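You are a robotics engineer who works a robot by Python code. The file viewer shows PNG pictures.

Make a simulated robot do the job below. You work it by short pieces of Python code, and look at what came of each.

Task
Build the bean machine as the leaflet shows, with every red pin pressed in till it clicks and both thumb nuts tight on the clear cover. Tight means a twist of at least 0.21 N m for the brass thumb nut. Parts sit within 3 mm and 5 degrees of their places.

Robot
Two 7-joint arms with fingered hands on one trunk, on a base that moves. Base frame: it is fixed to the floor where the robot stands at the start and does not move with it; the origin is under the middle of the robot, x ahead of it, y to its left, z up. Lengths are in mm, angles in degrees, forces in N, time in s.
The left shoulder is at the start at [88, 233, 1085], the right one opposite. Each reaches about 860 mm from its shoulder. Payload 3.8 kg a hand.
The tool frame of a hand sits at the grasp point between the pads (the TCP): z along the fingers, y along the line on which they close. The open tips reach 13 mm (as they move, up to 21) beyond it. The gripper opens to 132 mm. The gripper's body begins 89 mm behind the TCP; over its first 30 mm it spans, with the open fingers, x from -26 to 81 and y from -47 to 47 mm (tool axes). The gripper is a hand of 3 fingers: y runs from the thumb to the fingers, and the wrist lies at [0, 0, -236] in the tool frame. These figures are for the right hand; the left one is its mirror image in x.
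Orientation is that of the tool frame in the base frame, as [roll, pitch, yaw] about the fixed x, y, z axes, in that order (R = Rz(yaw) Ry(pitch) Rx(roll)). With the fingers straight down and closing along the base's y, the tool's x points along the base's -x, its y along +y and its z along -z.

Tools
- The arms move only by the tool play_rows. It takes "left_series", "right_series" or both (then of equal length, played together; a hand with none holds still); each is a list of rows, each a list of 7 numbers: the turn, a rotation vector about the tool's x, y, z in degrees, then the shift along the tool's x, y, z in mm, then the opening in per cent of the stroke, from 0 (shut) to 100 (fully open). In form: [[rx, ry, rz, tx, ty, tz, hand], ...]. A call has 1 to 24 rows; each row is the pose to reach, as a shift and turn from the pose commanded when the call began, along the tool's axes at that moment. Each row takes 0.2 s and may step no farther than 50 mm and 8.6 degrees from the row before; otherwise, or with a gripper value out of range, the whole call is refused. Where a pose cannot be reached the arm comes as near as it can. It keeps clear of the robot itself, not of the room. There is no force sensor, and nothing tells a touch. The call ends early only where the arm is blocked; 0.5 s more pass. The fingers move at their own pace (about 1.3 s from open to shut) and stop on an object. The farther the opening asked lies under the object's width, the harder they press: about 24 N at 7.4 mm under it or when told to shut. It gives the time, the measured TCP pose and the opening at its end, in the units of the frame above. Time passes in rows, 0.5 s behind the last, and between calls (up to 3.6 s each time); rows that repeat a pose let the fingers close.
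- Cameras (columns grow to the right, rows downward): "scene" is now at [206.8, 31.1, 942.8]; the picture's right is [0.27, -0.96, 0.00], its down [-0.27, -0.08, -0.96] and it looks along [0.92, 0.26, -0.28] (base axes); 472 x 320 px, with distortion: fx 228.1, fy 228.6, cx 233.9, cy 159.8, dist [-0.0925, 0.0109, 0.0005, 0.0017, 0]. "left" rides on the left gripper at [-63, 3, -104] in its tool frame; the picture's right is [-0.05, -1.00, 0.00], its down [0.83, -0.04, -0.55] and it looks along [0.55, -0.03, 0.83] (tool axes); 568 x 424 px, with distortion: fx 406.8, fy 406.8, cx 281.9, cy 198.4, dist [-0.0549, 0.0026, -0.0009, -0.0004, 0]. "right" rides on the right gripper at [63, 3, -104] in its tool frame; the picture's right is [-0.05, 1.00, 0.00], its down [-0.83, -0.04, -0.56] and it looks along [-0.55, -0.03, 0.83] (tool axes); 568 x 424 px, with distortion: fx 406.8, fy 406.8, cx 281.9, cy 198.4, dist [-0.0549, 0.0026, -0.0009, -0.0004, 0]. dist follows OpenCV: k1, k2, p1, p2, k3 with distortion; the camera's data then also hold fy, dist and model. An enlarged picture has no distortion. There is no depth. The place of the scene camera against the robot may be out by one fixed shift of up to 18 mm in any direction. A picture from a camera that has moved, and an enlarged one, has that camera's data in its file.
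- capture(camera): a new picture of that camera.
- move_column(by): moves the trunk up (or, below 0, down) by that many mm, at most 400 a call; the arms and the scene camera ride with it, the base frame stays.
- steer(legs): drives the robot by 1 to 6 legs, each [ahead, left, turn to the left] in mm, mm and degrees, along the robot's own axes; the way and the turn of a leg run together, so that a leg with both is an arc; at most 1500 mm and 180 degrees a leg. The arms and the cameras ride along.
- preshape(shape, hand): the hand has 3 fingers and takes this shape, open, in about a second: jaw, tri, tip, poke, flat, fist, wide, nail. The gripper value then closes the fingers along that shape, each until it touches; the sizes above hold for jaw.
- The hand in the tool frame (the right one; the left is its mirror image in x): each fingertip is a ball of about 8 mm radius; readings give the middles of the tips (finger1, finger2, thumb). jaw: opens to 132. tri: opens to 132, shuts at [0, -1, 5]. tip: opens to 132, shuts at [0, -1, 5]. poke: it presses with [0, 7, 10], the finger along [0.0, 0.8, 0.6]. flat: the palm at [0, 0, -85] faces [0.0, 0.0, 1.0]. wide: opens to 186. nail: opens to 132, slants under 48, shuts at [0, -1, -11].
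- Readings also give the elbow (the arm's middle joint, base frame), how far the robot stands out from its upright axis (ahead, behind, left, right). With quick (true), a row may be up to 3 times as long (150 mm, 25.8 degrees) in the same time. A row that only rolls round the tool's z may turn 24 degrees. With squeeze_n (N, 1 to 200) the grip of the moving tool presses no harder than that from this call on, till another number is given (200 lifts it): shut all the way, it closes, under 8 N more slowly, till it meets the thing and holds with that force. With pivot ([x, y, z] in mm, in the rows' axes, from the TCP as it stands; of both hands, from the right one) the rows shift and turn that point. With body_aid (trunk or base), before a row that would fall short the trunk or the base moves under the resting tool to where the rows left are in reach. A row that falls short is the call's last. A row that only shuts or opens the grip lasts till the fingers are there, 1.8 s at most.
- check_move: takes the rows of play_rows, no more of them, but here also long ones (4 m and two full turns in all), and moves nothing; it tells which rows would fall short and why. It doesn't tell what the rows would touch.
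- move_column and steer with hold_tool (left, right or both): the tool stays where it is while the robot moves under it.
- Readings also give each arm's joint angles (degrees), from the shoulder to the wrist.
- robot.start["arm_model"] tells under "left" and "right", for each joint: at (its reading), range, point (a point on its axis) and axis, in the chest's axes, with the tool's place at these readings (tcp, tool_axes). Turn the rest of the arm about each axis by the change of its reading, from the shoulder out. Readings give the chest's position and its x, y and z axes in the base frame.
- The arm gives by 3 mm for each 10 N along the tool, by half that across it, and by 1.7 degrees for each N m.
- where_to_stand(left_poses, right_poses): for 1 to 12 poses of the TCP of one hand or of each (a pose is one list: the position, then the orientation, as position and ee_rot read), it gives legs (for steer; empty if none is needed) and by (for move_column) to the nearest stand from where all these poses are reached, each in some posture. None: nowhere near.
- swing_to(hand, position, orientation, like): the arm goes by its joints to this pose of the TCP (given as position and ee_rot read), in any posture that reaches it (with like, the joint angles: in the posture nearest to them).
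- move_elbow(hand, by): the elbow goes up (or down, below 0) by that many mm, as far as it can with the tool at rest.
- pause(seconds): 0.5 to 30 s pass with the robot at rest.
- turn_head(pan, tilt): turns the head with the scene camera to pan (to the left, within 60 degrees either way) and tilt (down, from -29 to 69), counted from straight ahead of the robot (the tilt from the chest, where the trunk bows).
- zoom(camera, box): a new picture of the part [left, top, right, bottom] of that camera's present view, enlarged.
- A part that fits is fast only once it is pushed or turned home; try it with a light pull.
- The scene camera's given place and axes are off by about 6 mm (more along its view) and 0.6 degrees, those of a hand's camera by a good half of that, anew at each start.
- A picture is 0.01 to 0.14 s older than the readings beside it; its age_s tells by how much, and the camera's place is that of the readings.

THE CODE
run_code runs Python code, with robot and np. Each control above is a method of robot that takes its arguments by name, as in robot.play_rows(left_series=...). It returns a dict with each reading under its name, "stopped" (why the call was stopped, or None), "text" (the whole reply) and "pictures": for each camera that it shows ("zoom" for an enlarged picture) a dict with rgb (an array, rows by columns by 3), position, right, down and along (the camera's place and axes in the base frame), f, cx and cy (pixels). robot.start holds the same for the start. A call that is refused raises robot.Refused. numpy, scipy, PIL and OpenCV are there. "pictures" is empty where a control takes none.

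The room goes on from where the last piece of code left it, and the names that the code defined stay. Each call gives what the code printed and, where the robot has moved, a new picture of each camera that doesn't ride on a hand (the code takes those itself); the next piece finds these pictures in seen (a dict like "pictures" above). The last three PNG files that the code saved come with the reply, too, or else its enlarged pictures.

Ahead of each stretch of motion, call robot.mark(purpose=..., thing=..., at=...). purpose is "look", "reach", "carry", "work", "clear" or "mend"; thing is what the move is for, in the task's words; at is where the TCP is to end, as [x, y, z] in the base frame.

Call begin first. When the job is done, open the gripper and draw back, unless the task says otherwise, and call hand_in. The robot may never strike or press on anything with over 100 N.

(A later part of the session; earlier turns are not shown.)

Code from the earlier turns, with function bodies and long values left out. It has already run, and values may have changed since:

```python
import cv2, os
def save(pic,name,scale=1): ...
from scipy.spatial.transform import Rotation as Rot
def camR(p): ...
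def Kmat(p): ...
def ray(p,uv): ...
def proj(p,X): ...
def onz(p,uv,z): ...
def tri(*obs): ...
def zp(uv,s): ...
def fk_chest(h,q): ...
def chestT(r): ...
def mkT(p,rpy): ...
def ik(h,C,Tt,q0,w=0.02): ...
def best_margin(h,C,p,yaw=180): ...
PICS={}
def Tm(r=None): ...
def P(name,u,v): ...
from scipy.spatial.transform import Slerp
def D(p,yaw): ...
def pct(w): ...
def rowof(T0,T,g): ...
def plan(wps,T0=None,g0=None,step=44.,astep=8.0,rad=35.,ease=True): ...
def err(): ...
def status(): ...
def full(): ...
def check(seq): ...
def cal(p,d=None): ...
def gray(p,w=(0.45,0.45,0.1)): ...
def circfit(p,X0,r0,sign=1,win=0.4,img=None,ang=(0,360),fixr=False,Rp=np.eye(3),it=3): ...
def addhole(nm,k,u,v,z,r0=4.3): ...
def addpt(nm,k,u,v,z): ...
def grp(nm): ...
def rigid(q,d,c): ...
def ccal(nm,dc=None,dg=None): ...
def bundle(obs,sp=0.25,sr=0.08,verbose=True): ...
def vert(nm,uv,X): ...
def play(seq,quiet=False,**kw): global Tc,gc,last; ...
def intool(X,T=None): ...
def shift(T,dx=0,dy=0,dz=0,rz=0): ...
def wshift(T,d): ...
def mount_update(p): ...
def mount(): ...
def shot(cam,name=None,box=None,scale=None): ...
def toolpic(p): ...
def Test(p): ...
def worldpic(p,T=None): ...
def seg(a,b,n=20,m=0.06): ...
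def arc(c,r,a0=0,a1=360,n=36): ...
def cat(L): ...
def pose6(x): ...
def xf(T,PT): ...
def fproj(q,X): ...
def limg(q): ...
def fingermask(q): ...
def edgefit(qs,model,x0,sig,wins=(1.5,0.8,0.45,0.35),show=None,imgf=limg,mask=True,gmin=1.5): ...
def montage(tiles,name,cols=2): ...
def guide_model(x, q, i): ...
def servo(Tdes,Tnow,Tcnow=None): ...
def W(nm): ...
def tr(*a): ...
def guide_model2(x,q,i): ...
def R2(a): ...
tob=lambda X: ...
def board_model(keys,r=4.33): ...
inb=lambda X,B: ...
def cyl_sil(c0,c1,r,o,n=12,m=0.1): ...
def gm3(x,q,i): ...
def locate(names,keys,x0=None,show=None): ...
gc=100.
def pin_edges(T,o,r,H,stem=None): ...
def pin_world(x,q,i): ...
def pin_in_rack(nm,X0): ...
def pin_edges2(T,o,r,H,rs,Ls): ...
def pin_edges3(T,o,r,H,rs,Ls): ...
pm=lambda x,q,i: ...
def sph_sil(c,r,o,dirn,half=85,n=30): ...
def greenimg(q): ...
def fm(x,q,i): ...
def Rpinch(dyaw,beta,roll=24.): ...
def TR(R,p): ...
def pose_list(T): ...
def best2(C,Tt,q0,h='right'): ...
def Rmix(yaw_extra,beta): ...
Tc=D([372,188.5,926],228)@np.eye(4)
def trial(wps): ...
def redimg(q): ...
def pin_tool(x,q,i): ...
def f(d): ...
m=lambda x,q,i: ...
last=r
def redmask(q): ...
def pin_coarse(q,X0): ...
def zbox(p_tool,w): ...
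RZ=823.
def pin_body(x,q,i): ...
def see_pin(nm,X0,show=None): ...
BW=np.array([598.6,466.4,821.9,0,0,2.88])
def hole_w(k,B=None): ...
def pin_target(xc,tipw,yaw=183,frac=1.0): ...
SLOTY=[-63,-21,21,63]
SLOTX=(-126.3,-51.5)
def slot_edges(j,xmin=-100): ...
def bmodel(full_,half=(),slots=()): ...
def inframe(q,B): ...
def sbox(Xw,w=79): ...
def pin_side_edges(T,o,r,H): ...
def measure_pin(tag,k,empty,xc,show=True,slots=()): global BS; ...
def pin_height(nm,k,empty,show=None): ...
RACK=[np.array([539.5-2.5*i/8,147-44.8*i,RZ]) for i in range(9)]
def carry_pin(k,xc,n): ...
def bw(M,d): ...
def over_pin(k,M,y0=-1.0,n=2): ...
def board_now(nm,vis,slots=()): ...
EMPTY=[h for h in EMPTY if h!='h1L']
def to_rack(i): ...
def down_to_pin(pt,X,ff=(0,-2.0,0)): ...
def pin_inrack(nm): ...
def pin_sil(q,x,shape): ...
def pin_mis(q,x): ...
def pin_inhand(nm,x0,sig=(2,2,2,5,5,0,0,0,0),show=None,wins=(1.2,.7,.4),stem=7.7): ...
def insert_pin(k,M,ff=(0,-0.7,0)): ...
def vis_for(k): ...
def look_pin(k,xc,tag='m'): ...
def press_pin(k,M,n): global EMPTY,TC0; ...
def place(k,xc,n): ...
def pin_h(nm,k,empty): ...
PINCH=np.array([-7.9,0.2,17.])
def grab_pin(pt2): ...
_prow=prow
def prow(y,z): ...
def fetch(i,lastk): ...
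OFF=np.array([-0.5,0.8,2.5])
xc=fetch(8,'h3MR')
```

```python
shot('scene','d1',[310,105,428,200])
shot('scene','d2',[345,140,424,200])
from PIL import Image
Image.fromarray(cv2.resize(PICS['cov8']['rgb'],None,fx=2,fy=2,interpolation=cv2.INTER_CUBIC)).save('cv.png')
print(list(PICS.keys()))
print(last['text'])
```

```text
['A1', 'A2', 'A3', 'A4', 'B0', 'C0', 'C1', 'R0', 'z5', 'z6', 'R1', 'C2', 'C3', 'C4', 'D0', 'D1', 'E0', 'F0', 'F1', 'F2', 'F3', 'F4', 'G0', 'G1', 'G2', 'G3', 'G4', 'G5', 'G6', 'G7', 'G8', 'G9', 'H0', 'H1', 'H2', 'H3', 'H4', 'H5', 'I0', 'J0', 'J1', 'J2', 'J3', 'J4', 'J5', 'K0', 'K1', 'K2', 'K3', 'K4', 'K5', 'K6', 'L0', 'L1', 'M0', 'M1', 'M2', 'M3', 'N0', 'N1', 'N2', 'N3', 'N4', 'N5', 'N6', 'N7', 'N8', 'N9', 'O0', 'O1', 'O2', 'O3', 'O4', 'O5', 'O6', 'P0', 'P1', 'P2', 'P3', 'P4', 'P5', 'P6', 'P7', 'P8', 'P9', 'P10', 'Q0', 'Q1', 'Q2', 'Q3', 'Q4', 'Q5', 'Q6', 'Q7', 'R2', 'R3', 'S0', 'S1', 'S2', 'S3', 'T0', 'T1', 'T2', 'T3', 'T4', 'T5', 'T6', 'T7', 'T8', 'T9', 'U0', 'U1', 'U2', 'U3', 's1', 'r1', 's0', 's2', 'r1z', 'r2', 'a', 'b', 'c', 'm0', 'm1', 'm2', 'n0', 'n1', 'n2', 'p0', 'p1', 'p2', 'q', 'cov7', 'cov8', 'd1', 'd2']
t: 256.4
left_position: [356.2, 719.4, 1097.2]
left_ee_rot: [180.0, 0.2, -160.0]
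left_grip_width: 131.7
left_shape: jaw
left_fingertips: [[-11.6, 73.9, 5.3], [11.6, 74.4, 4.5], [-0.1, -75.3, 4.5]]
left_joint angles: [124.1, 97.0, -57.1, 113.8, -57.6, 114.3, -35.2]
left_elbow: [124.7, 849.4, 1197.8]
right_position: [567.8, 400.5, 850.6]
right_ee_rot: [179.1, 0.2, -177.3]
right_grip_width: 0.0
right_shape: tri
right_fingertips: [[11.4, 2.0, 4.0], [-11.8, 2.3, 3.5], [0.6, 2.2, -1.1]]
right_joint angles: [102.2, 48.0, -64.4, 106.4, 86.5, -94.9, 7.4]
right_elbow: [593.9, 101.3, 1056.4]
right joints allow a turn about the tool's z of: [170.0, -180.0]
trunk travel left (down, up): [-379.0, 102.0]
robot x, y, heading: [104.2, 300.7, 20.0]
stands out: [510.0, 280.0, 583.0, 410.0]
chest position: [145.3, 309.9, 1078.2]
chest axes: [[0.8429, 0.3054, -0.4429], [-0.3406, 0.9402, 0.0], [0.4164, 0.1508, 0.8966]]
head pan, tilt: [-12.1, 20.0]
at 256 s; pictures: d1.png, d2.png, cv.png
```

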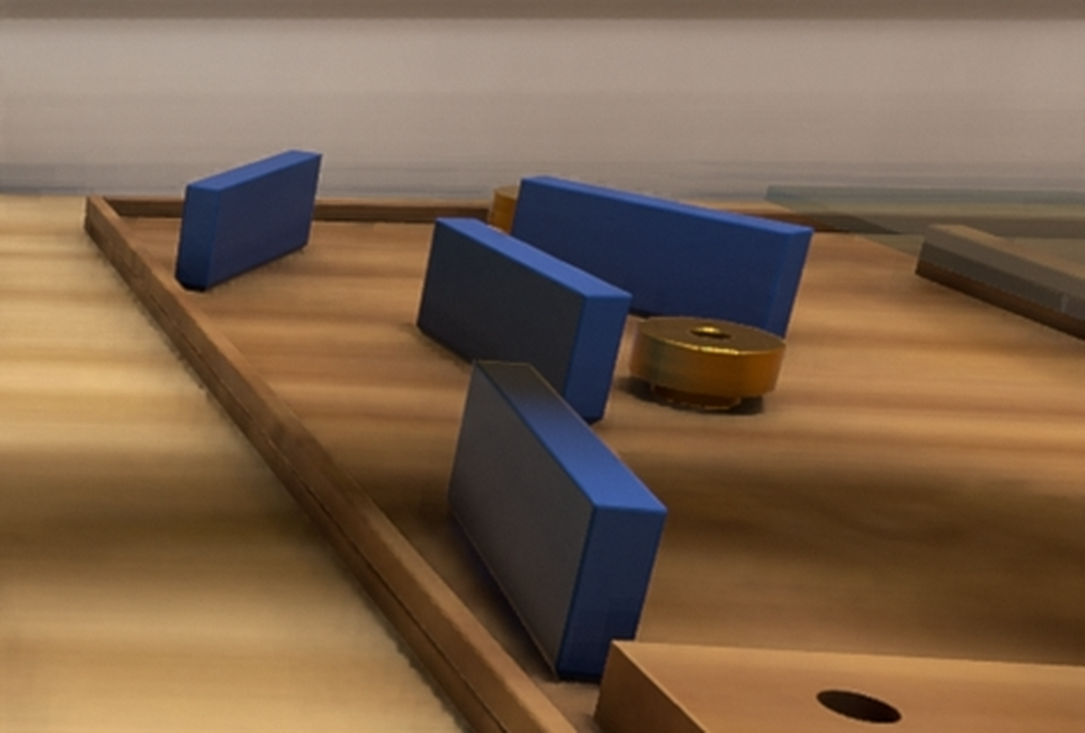

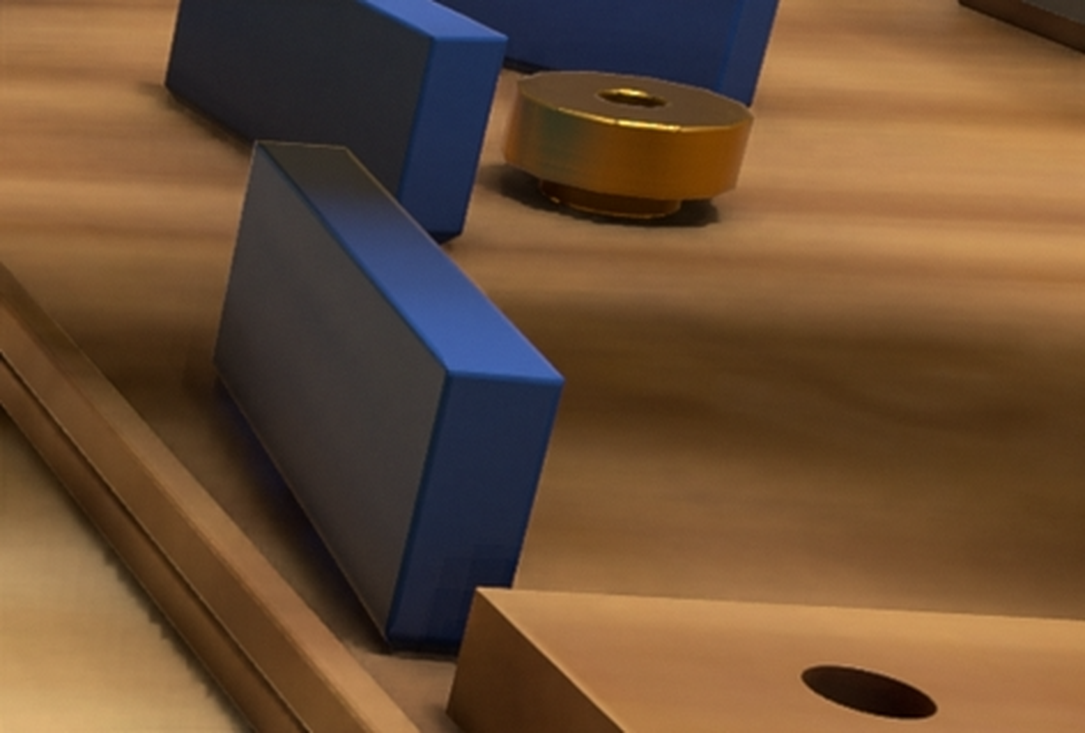

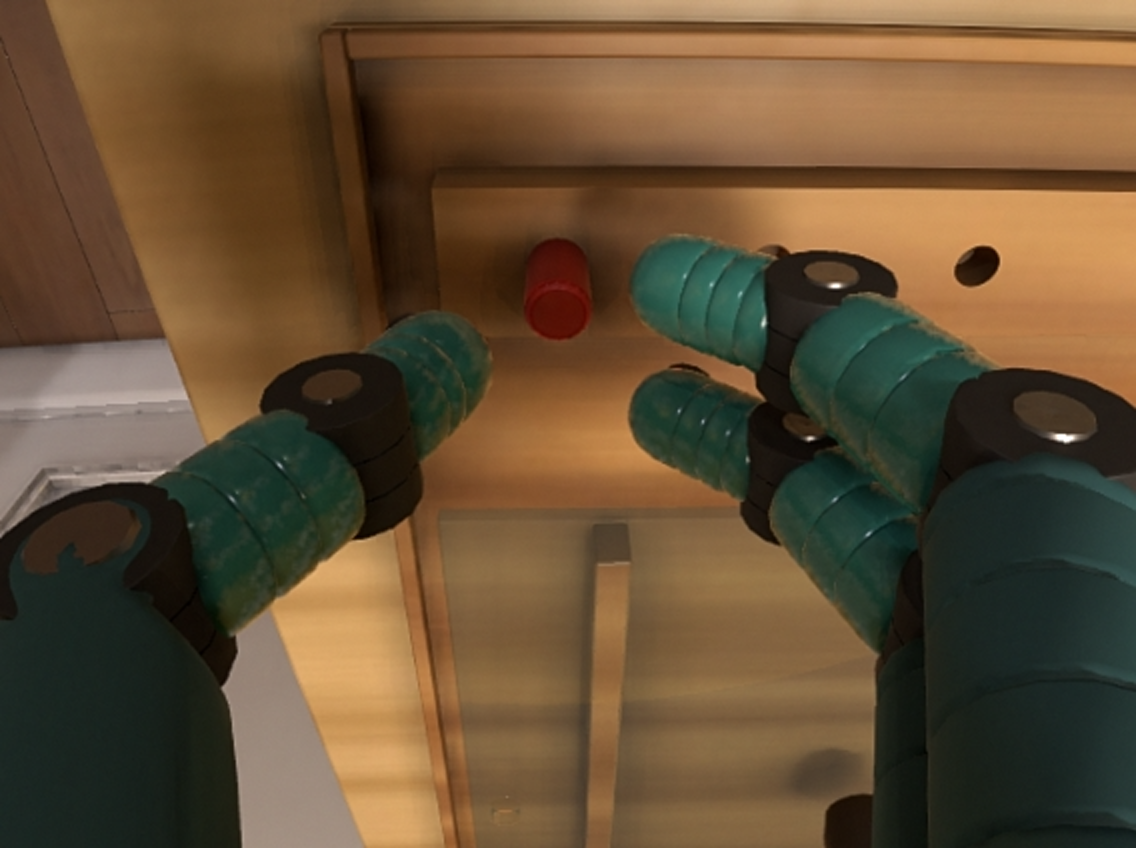

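```python
def box_edges(T,o,L,Wd,H,n=(16,6,8),bottom=True,sel=None):
    """origin: middle of the top face, z up"""
    ol=T[:3,:3].T@(o-T[:3,3]);a,b=L/2,Wd/2
    fx={s:ol[0]*s>a for s in(-1,1)};fy={s:ol[1]*s>b for s in(-1,1)};E=[]
    for s in(-1,1):
        E.append(seg((-a,s*b,0),(a,s*b,0),n[0],.04));E.append(seg((s*a,-b,0),(s*a,b,0),n[1],.15))
    for sx in(-1,1):
        for sy in(-1,1):
            if sel is not None: vis=(sx,sy) in sel
            else: vis=fx[sx] or fy[sy]
            if vis: E.append(seg((sx*a,sy*b,-1),(sx*a,sy*b,-H+3),n[2],.08))
    return xf(T,cat(E))
def vis_sel(x,o):
    T=pose6(x);ol=T[:3,:3].T@(o-T[:3,3]);a,b=x[6]/2,x[7]/2
    return [(sx,sy) for sx in(-1,1) for sy in(-1,1) if ol[0]*sx>a+1 or ol[1]*sy>b+1]
def boxfit(qs,x0,sig,wins=(2,1.2,.7,.4),show=None,mask=True,**kw):
    sels=[vis_sel(np.array(x0,float),q['position']) for q in qs]
    return edgefit(qs,lambda x,q,i: box_edges(pose6(x),q['position'],x[6],x[7],x[8],sel=sels[i]),x0,sig,wins=wins,show=show,mask=mask,**kw)
q=cal(PICS['d1'])
cor={'A':[(476,362),(531,364),(667,511),(596,505)],'B':[(437,219),(479,220),(632,296),(584,294)],'C':[(521,179),(541,176),(813,229),(783,232)],'D':[(291,151),(322,154),(215,190),(187,186)]}
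DV={}
for k,c in cor.items():
    P=np.array([onz(q,np.array(u)/2.3,838.5) for u in c]);far=(P[0]+P[1])/2;near=(P[2]+P[3])/2;d=far-near
    print(k,P.mean(0),np.linalg.norm(d),np.degrees(np.arctan2(d[1],d[0])),np.linalg.norm(P[2]-P[3]))
    x,sd,inf=boxfit([q],[*P.mean(0),0,0,np.degrees(np.arctan2(d[1],d[0])),74,10,30],[8,8,0,0,0,4,2,1,0],wins=(3,2,1.2,.7),mask=False,show='fit'+k)
    print('  ',x,inf);DV[k]=x
for k,x in DV.items():
    print(k,robot.check_move(right_series=[rowof(Tc,D([x[0],x[1],900],180+x[5]),20),rowof(Tc,D([x[0],x[1],836],180+x[5]),20)])['text'])
```

```text
A [608.11 204.03 838.5 ] 75.42455324740398 -8.323834984614999 9.914841322805083
   [609.2  203.82 838.5    0.     0.    -8.43  76.41  10.22  30.  ] (67, 0.094)
B [736.32 156.79 838.5 ] 73.8342276997184 3.225644190409227 9.853014772837724
   [737.47 156.7  838.5    0.     0.     3.2   76.11   9.94  30.  ] (68, 0.187)
C [800.04  96.9  838.5 ] 73.97639311797431 31.68435591568716 10.33605848592443
   [800.27  96.18 838.5    0.     0.    32.23  74.19  10.09  30.  ] (67, 0.137)
D [836.55 193.27 838.5 ] 74.40486033188944 -38.928182306830344 8.254965994367682
   [838.56 192.69 838.5    0.     0.   -38.39  73.99  10.14  30.  ] (68, 0.084)
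A every row is in reach
right fingertips at the last pose, as now bent (base frame): [[596.0, 207.0, 833.0], [620.0, 204.0, 834.0], [608.0, 206.0, 838.0]]
B every row is in reach
right fingertips at the last pose, as now bent (base frame): [[724.0, 157.0, 832.0], [748.0, 159.0, 833.0], [736.0, 158.0, 837.0]]
C every row is in reach
right fingertips at the last pose, as now bent (base frame): [[788.0, 90.0, 832.0], [807.0, 104.0, 833.0], [797.0, 97.0, 837.0]]
D every row is in reach
right fingertips at the last pose, as now bent (base frame): [[828.0, 200.0, 833.0], [848.0, 186.0, 834.0], [838.0, 193.0, 838.0]]
at 256 s; pictures: scene, fitB.png, fitC.png, fitD.png
```

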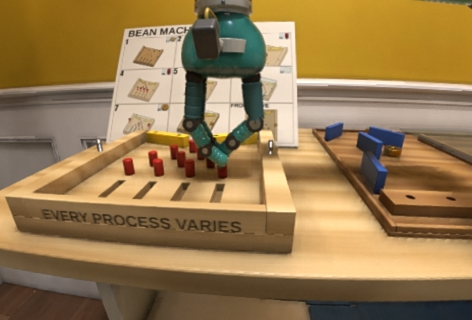

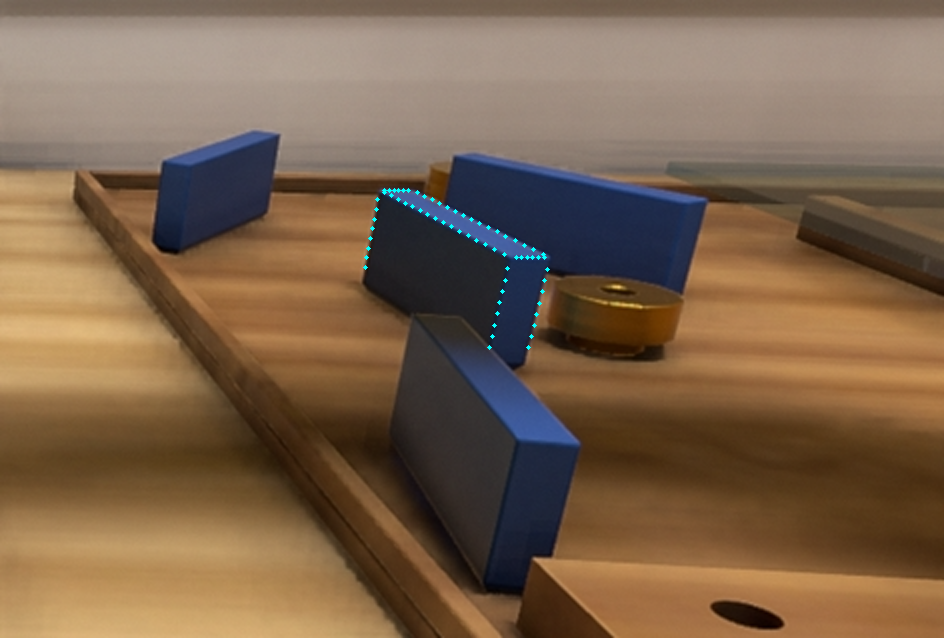

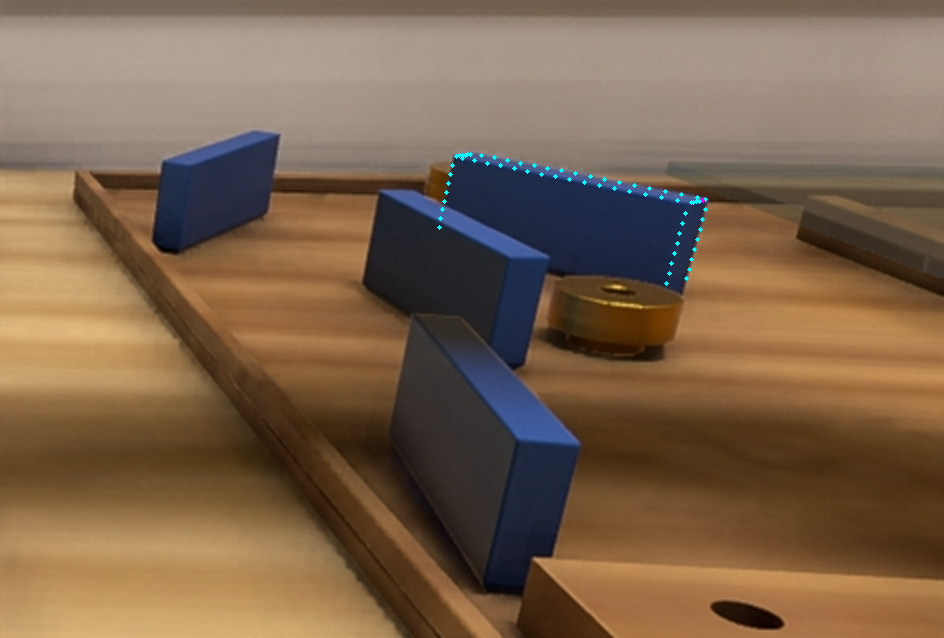

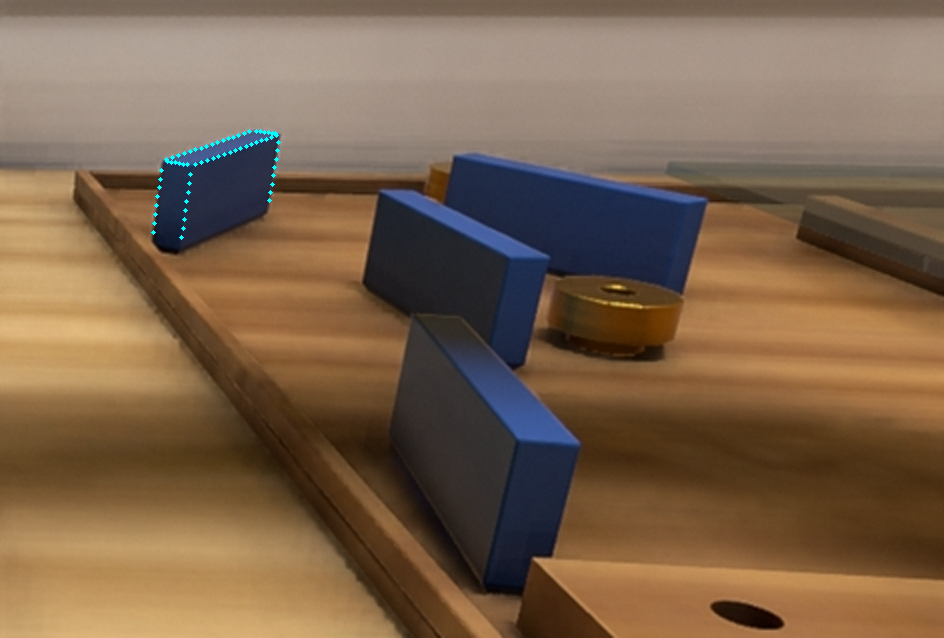

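```python
def to_div(k,n,first=False):
    x=DV[k];yaw=180+x[5]
    Th=shift(D([x[0],x[1],872],yaw),2.2-1.5,0.5,0)
    robot.mark(purpose='reach',thing='blue divider %d'%n,at=[round(x[0]),round(x[1]),836])
    p0=Tc[:3,3].copy();f=(343-p0[1])/(Th[1,3]-p0[1]);pm=p0+f*(Th[:3,3]-p0)
    seq=[(wshift(Tc,[0,0,16]),gc)]
    wps=[(D([p0[0],p0[1],890],183),pct(12) if first else None),(D([pm[0],pm[1],900],183+f*(yaw-183)),pct(22)),(wshift(Th,[0,0,22]),None),(Th,None)]
    play(seq+plan(wps,T0=seq[0][0],g0=gc,step=46,rad=35),squeeze_n=200)
    shot('right','a')
    xx,sd,inf=boxfit([W('a')],[*x[:6],DL,DW,DH],[4,4,.5,0,0,2,0,0,0],wins=(4,2.5,1.2,.7,.4),show='fit')
    T=Test(PICS['a']);print(k,xx,sd,inf,'tool',intool(xx[:3],T))
    return xx,T
DL,DW,DH=74.2,10.,30.5
xx,T=to_div('A',1,True)
shot('scene','q',sbox(hole_w('h3R')+[0,0,12]));print('last pin',pin_h('q','h3R',EMPTY))
```

```text
t 258.5 pos [605.2, 205.7, 871.6] [179.5, -0.3, 171.3] w 22.6 err [-3.4  1.3 -0.4] [ 0.54  0.22 -0.27]
A [603.57 206.12 838.6    0.     0.    -8.39  74.2   10.    30.5 ] [0.12 0.09 0.48 0.   0.   0.19 0.   0.   0.  ] (45, 0.06) tool [ 1.55 -0.01 32.46]
last pin [0.4, 0.35]
at 258 s; pictures: scene, a.png, fit.png, q.png
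```

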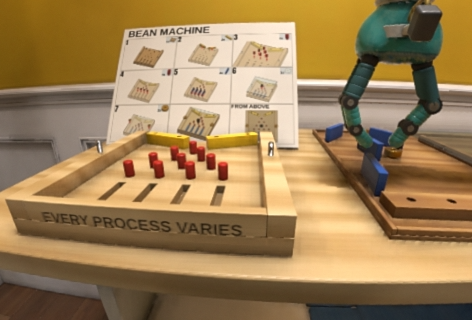

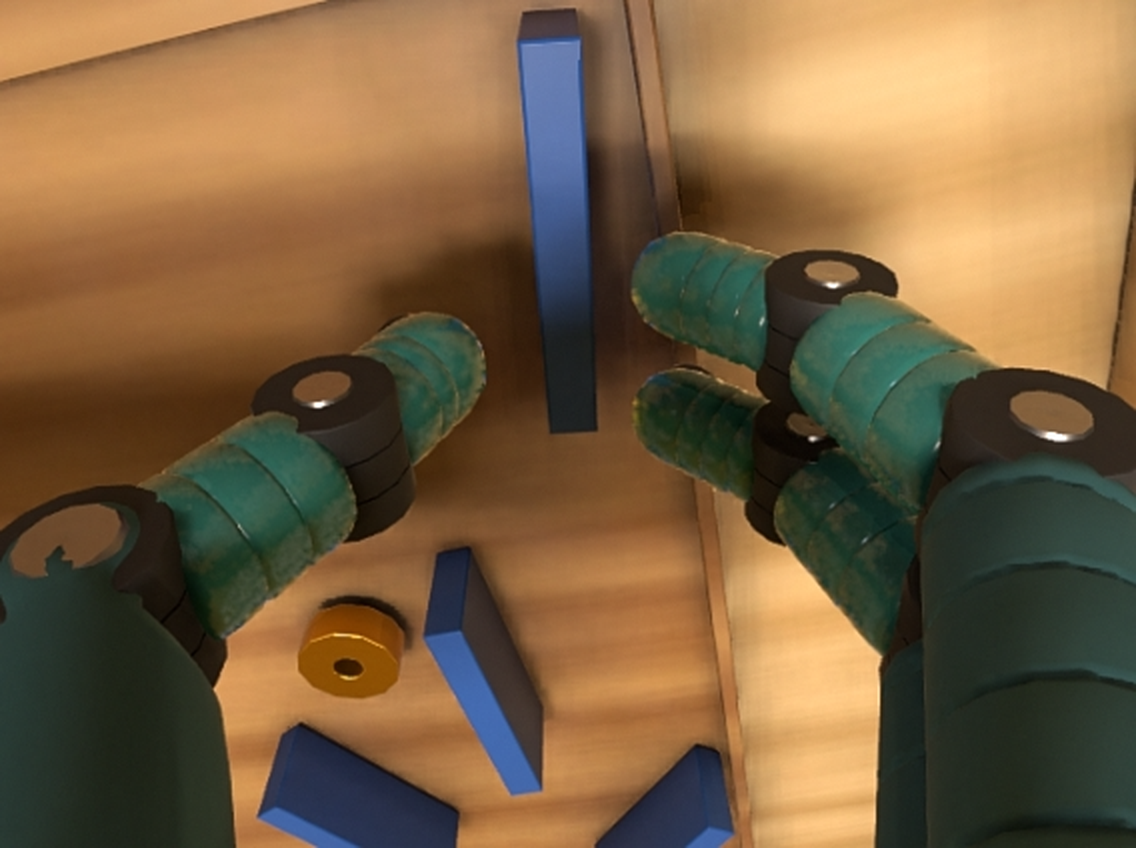

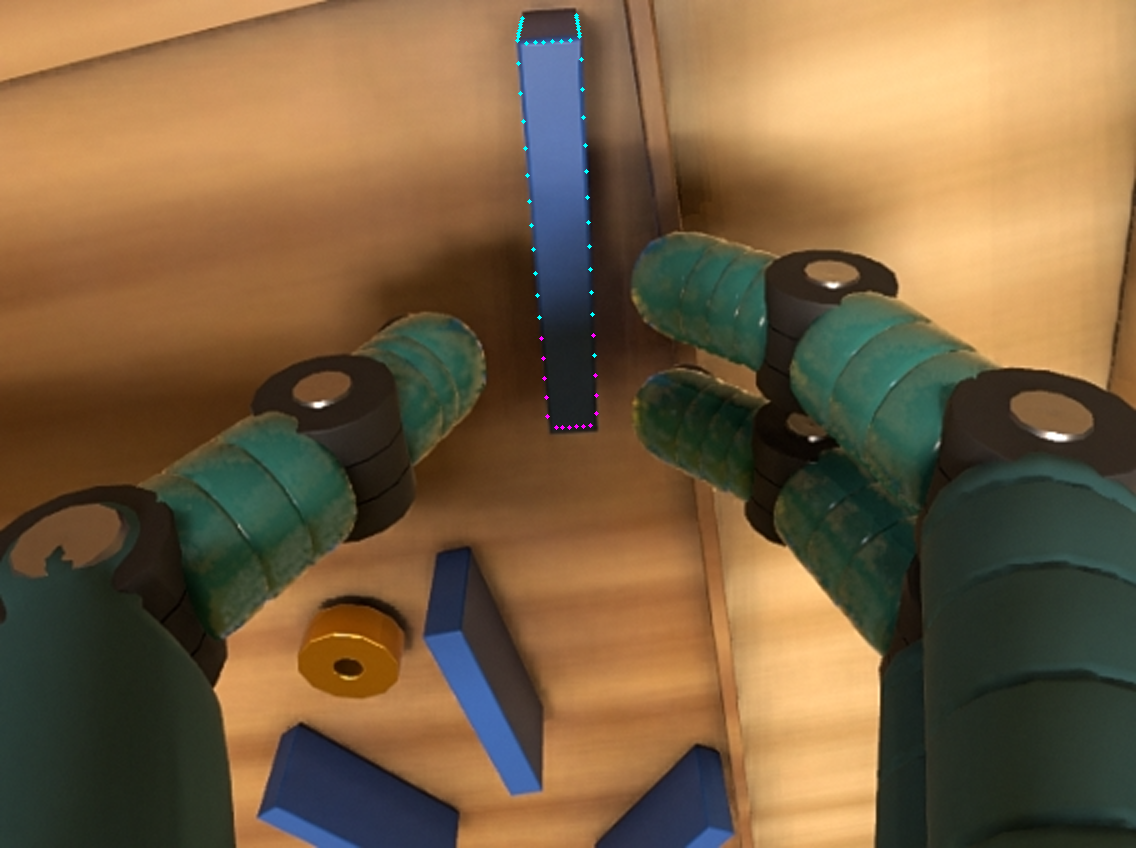

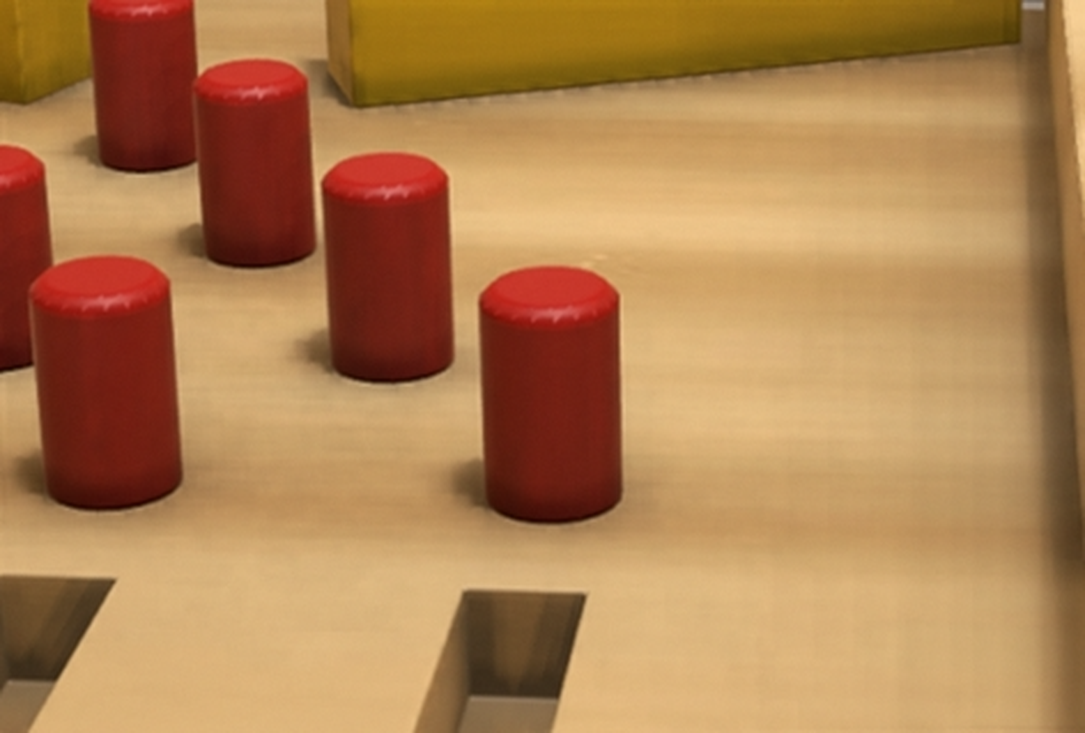

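```python
shot('right','az',[200,0,365,123])
x2,sd,inf=boxfit([W('a'),W('az'),cal(PICS['d2'])],xx,[4,4,2,0,0,2,2,.5,0],wins=(3,2,1.2,.7,.4),show='fit',mask=False);print(x2,sd,inf)
x3,sd,inf=boxfit([W('a'),W('az')],x2,[4,4,0,0,0,2,2,.5,0],wins=(1.2,.7,.4),mask=False);print(x3,sd,inf)
for k in 'BCD':
    x0=DV[k].copy();x0[2]=x2[2];x0[6:9]=x3[6],10,30.5
    o=cal(PICS['d1'])['position'];x0[:2]=o[:2]+(x0[:2]-o[:2])*(o[2]-x2[2])/(o[2]-838.5)
    xk,sd,inf=boxfit([W('a'),cal(PICS['d1'])],x0,[6,6,2,0,0,3,0,0,0],wins=(5,3,2,1.2,.7),mask=False);print(k,x0[:3],xk,inf)
```

```text
[603.8  206.28 840.15   0.     0.    -8.27  74.67  10.08  30.5 ] [0.09 0.05 0.06 0.   0.   0.07 0.18 0.06 0.  ] (163, 0.086)
[603.74 206.22 840.15   0.     0.    -8.35  74.62  10.09  30.5 ] [0.09 0.05 0.   0.   0.   0.1  0.18 0.07 0.  ] (96, 0.051)
B [730.77 159.78 840.15] [732.17 158.69 839.61   0.     0.     3.14  74.62  10.    30.5 ] (136, 0.133)
C [792.57 100.21 840.15] [790.2   99.18 840.29   0.     0.    36.73  74.62  10.    30.5 ] (79, 0.244)
D [830.27 195.2  840.15] [836.92 193.09 838.81   0.     0.   -38.04  74.62  10.    30.5 ] (91, 0.164)
at 258 s; pictures: az.png, fit.png
```

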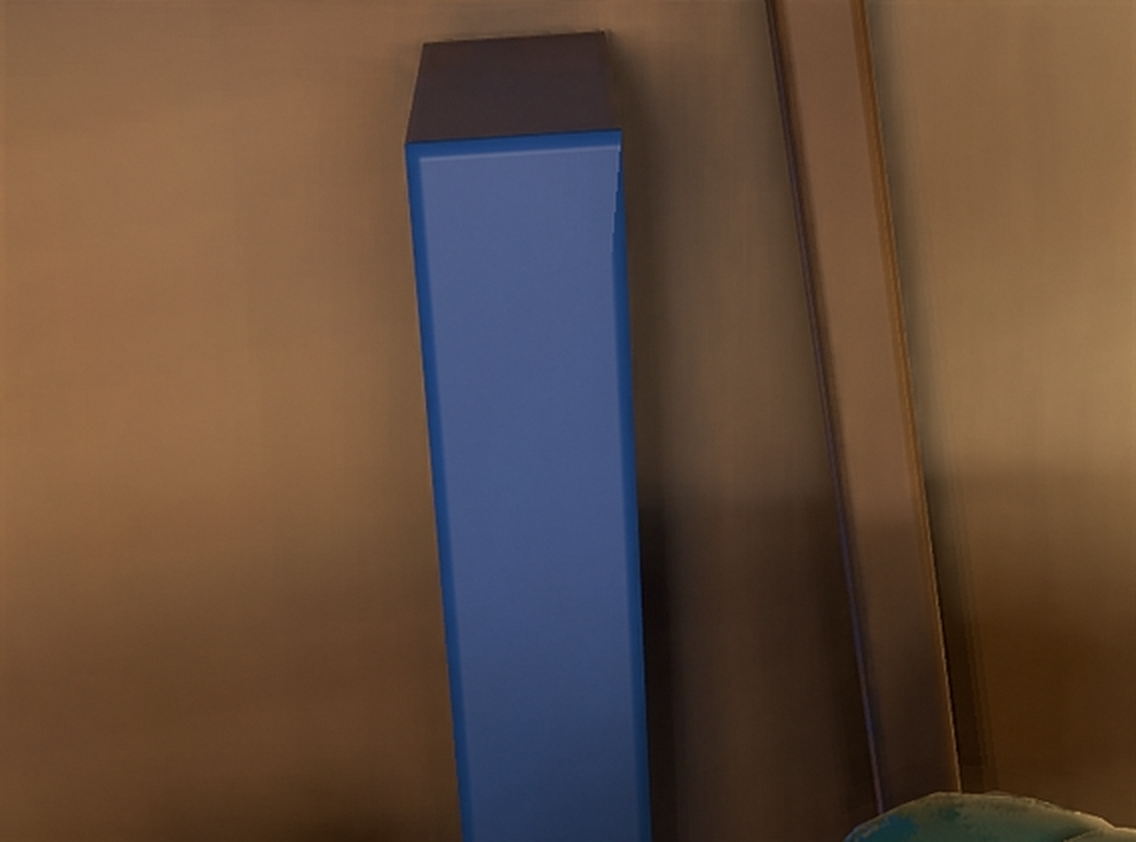

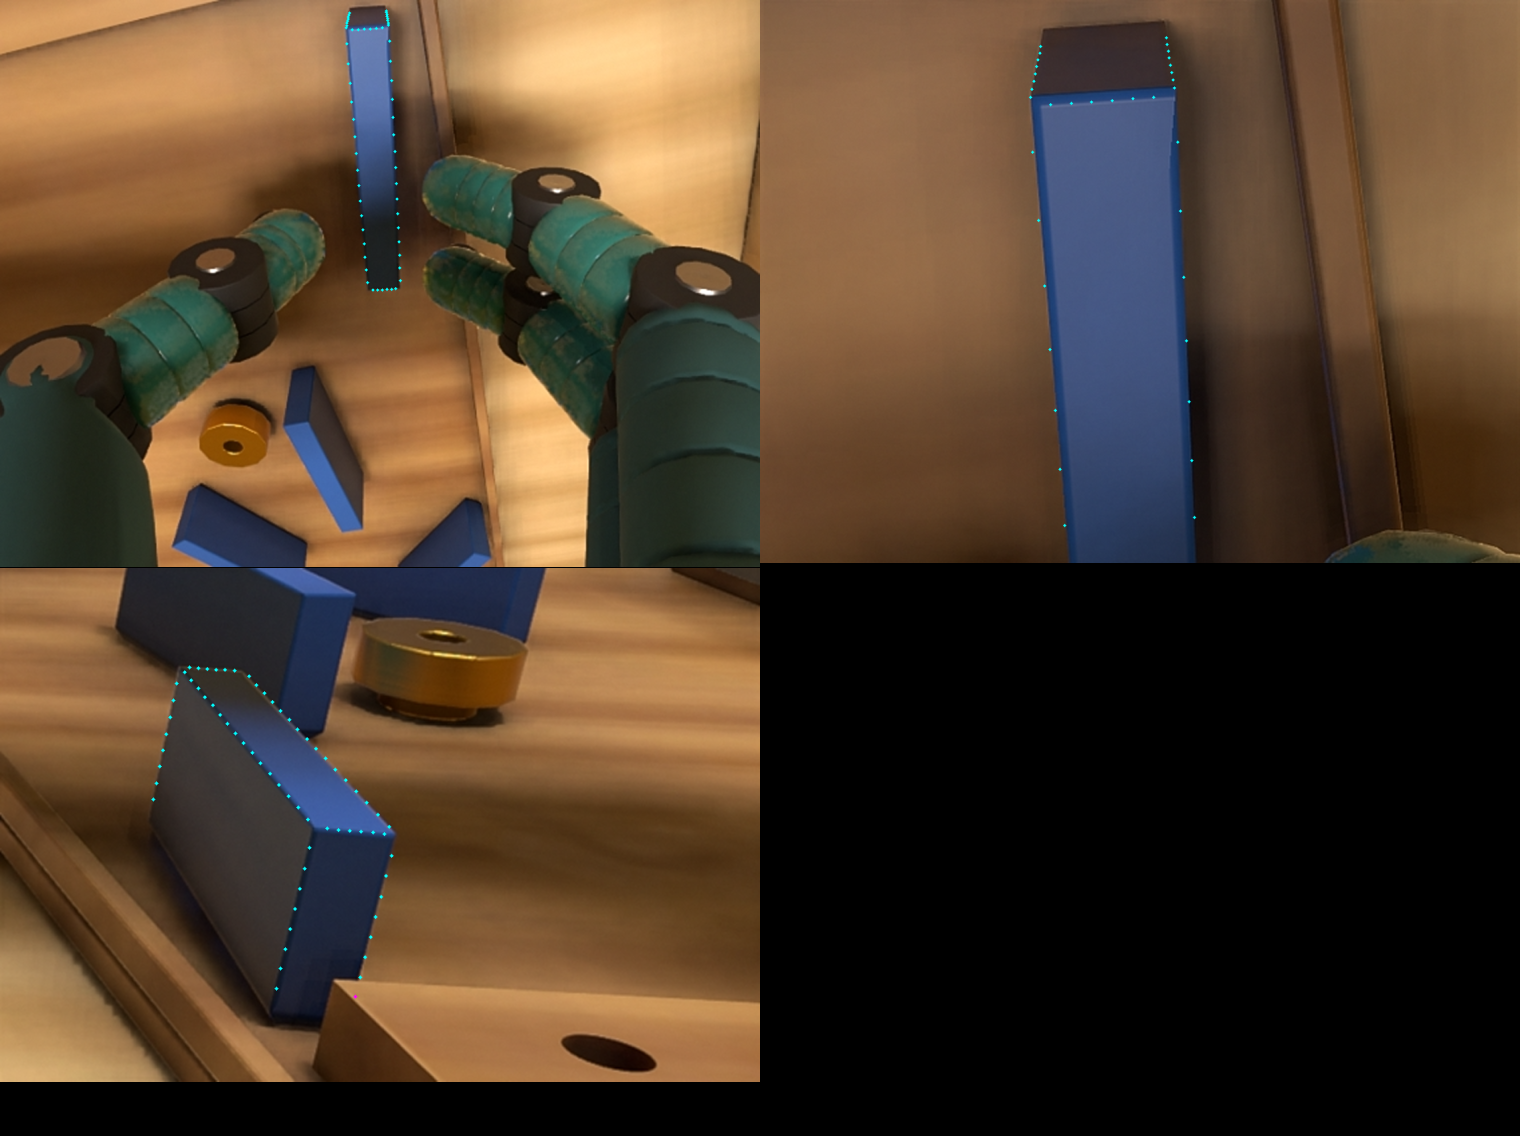

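```python
DL,DW,DH=75.,10.,31.
DZ=839.6
DGRIP=np.array([-2.2,-1.0,-2.5])
xx,sd,inf=boxfit([W('a')],[*x2[:2],DZ,0,0,x2[5],DL,DW,DH],[2,2,0,0,0,2,0,0,0],wins=(1.2,.7,.4),mask=False);print(xx,inf)
def div_tool(nm,x0,sig=(2,2,1,3,1.5,1.5,0,0,0),show='fit',extra=()):
    return boxfit([toolpic(PICS[n]) for n in (nm,)+tuple(extra)],x0,sig,wins=(2.5,1.5,.8,.4),show=show,mask=False,imgf=bimg)
def bimg(q):
    im=q['rgb'].astype(float)+6
    return np.dstack([np.log(im[...,2]/im[...,0])*60,np.sqrt(im.sum(2)/3)*8])
def down_to_div(xx,T):
    pt=intool(xx[:3],T);d=pt-DGRIP
    dyaw=(xx[5]+180-np.degrees(np.arctan2(T[1,0],T[0,0]))+180)%360-180
    Tg=shift(Tc,d[0],d[1]-0.5,d[2],-dyaw)
    play(plan([(shift(Tc,d[0],d[1]-0.5,13,-dyaw),None),(Tg,None)],step=20,rad=8))
    shot('right','b');T=Test(PICS['b'])
    x2,sd,inf=boxfit([W('b')],xx,[2,2,0.5,0,0,1.5,0,0,0],wins=(2.5,1.5,.8,.4),show='fit',mask=False,imgf=bimg)
    pt=intool(x2[:3],T);dyaw=(x2[5]+180-np.degrees(np.arctan2(T[1,0],T[0,0]))+180)%360-180
    print(x2,inf,'tool',pt,'dyaw',dyaw)
    return x2,pt,dyaw
xb2,pt,dyaw=down_to_div(xx,T)
```

```text
[603.84 206.13 839.6    0.     0.    -8.35  75.    10.    31.  ] (60, 0.043)
t 259.4 pos [603.2, 205.9, 837.8] [179.5, -0.2, 171.3] w 22.6 err [-2.   0.4 -0.2] [ 0.52  0.12 -0.54]
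[604.26 206.2  840.19   0.     0.    -8.47  75.    10.    31.  ] (60, 0.109) tool [-1.38  0.72 -2.19] dyaw 0.13042769637689844
at 259 s; pictures: scene, b.png, fit.png
```

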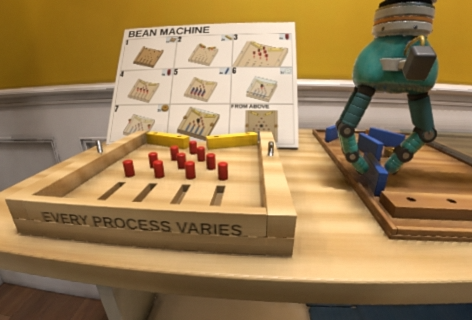

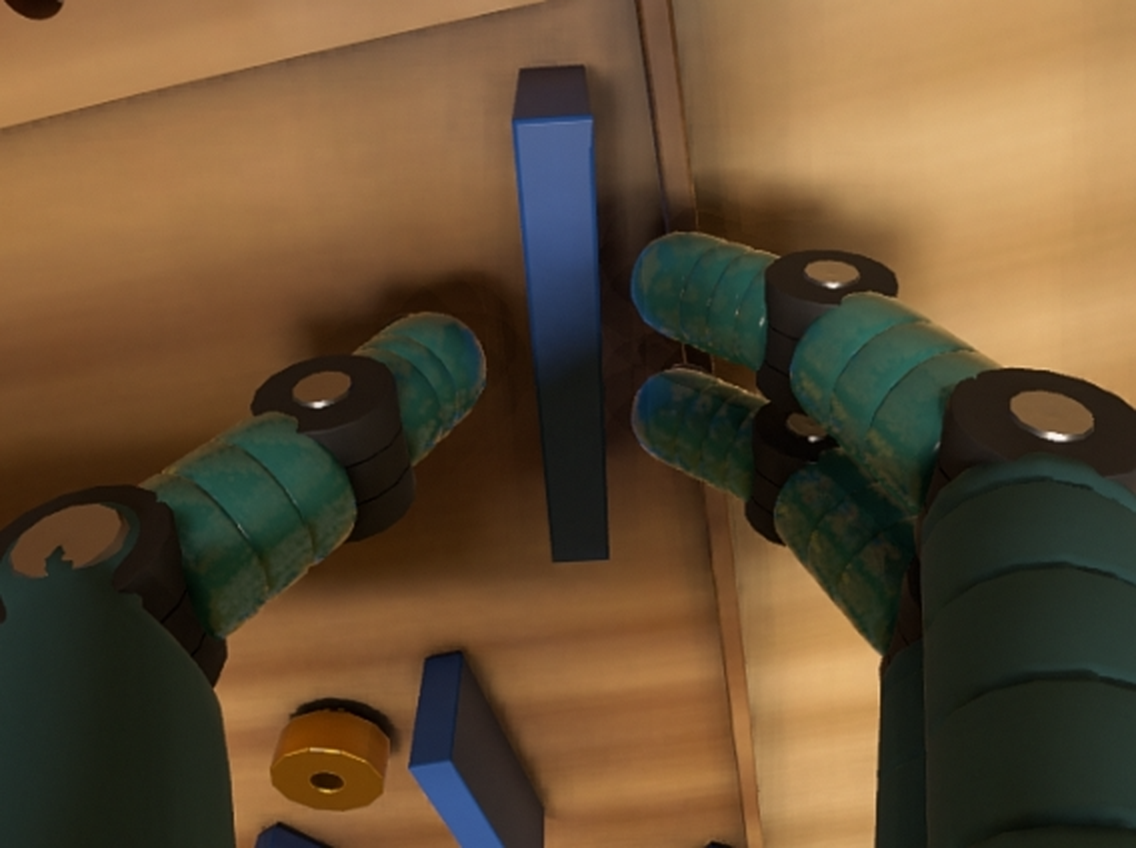

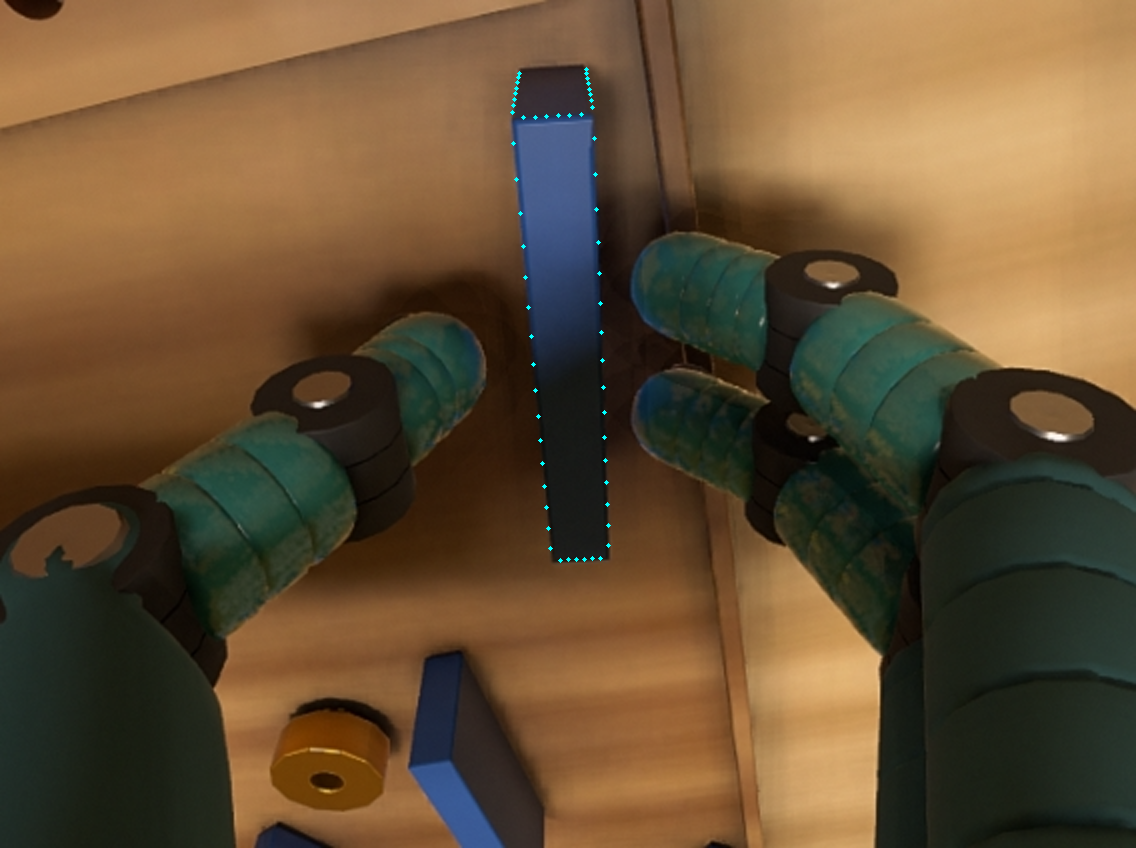

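```python
DGRIP=np.array([-2.2,-0.5,-2.5])
def totool6(xw,T):
    P=np.linalg.inv(T)@pose6(xw)
    return np.r_[P[:3,3],Rot.from_matrix(P[:3,:3]).as_euler('xyz',degrees=True),xw[6:]]
def grab_div(xb2,pt):
    d=pt-DGRIP;d=np.sign(d)*np.maximum(0,abs(d)-[1.5,0.2,1.0])
    x0=totool6(xb2,Test(PICS['b']));x0[:3]-=d
    T0=shift(Tc,*d)
    play([(T0,pct(17)),(T0,pct(12)),(T0,pct(1))],squeeze_n=10)
    shot('right','c')
    xd,sd,inf=div_tool('c',x0);print('gripped',xd[:6],inf,last['right_fingertips'])
    return xd
xd=grab_div(xb2,pt)
```

```text
t 261.4 pos [602.6, 206.8, 839.1] [179.5, -0.2, 171.3] w 6.8 err [-2.7  0.3  1.1] [ 0.52  0.12 -0.54]
gripped [ -1.82  -0.38  -1.86 177.71   0.79 178.54] (59, 0.088) [[11.4, 11.2, 5.6], [-11.2, 11.8, 4.4], [0.1, -10.4, 4.0]]
at 261 s; pictures: scene, c.png, fit.png
```

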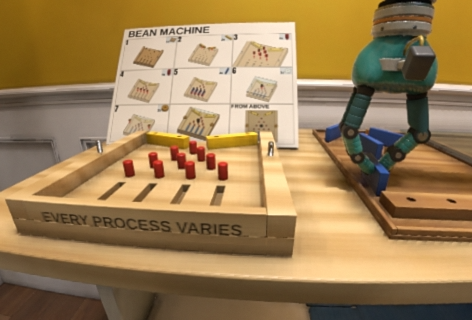

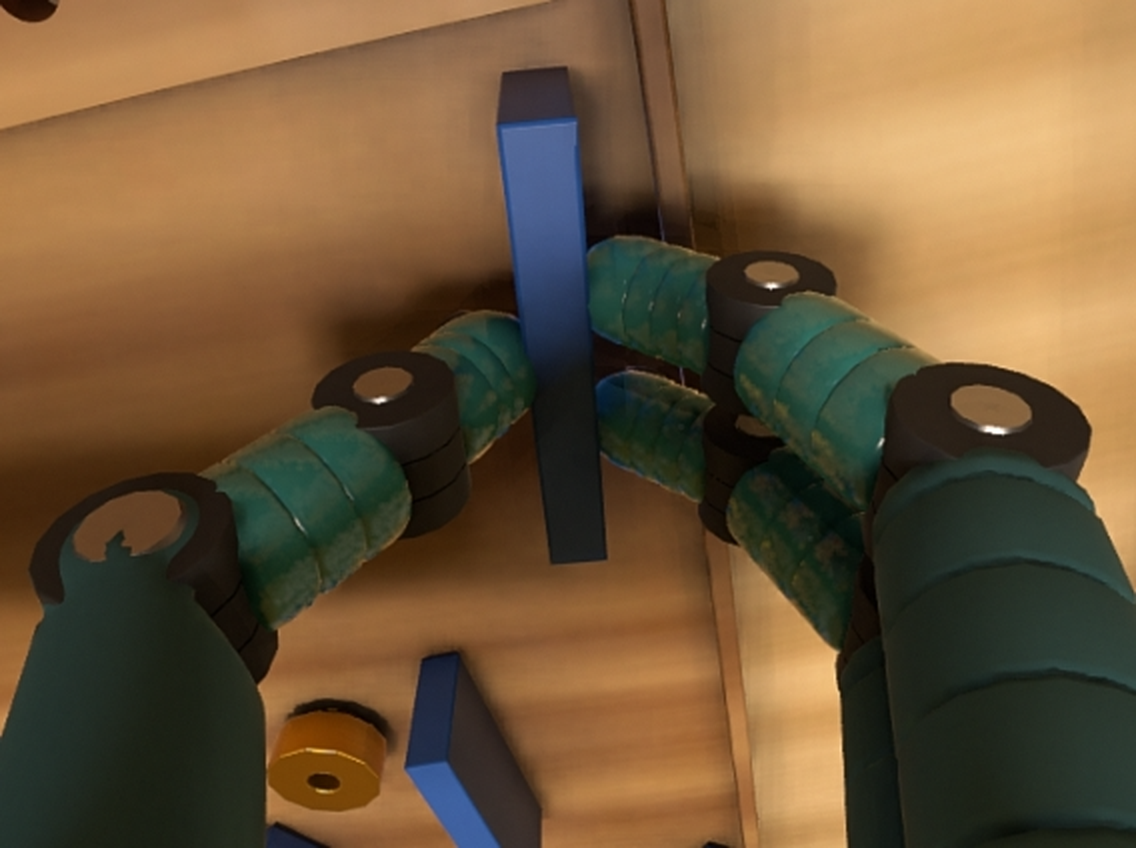

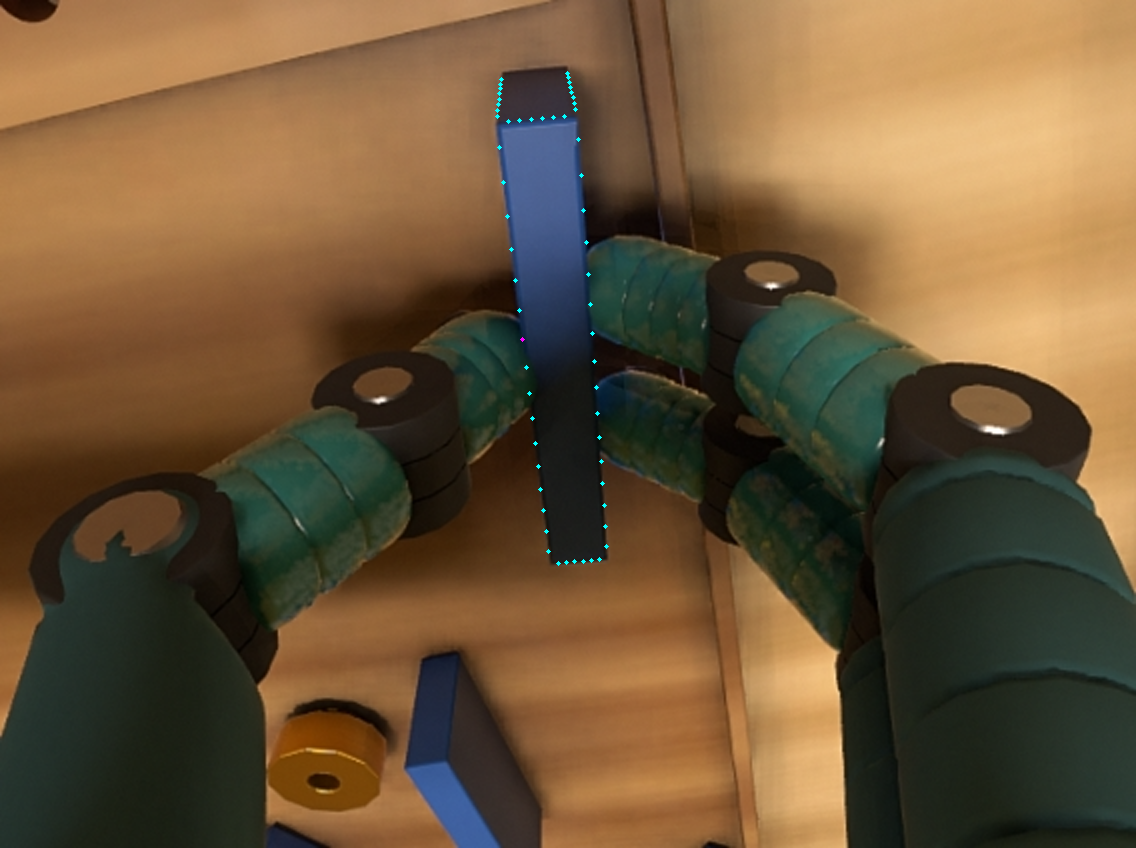

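```python
SLC=lambda j: np.array([(SLOTX[0]+SLOTX[1])/2,SLOTY[j],0.])
def div_target(j,xd,h,B=None):
    B=pose6(BW) if B is None else B
    P=np.eye(4);P[:3,3]=SLC(j)+[0,0,DH+h]
    return B@P@np.linalg.inv(pose6(xd))
def carry_div(j,xd,n,h=26):
    x=xd.copy();x[3]=180+0.6*((x[3]%360)-180);x[4]*=0.5
    Th=wshift(div_target(j,x,h),-OFF)
    robot.mark(purpose='carry',thing='blue divider %d'%n,at=(Th[:3,3]-[0,0,h+10]).round().tolist())
    T0=Tc.copy();p0=T0[:3,3]
    seq=[(wshift(T0,[0,0,4]),gc),(wshift(T0,[0,0,16]),gc)]
    f=(343-p0[1])/(Th[1,3]-p0[1]);pm=p0+f*(Th[:3,3]-p0)
    Rm=Slerp([0,1],Rot.from_matrix([T0[:3,:3],Th[:3,:3]]))(min(1,f*1.1)).as_matrix()
    wps=[(wshift(T0,[0,0,62]),None),(TR(Rm,[pm[0],pm[1],910]),None),(wshift(Th,[0,0,24]),None),(Th,None)]
    seq+=plan(wps,T0=seq[-1][0],step=44,rad=30)
    play(seq)
def look_div(j,tag='m'):
    shot('right',tag+'0');shot('right',tag+'1',[195,0,365,127])
    X=(pose6(BW)@np.r_[SLC(j)+[-10,0,22],1])[:3]
    shot('scene',tag+'2',sbox(X,130))
OFF=np.array([-0.5,0.8,2.0])
carry_div(0,xd,1);look_div(0)
```

```text
t 263.8 pos [512.6, 397.9, 880.2] [178.0, -0.6, -179.1] w 6.4 err [ 1.  -0.7  5.1] [ 0.64  0.18 -0.53]
at 264 s; pictures: scene, m0.png, m1.png, m2.png
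```

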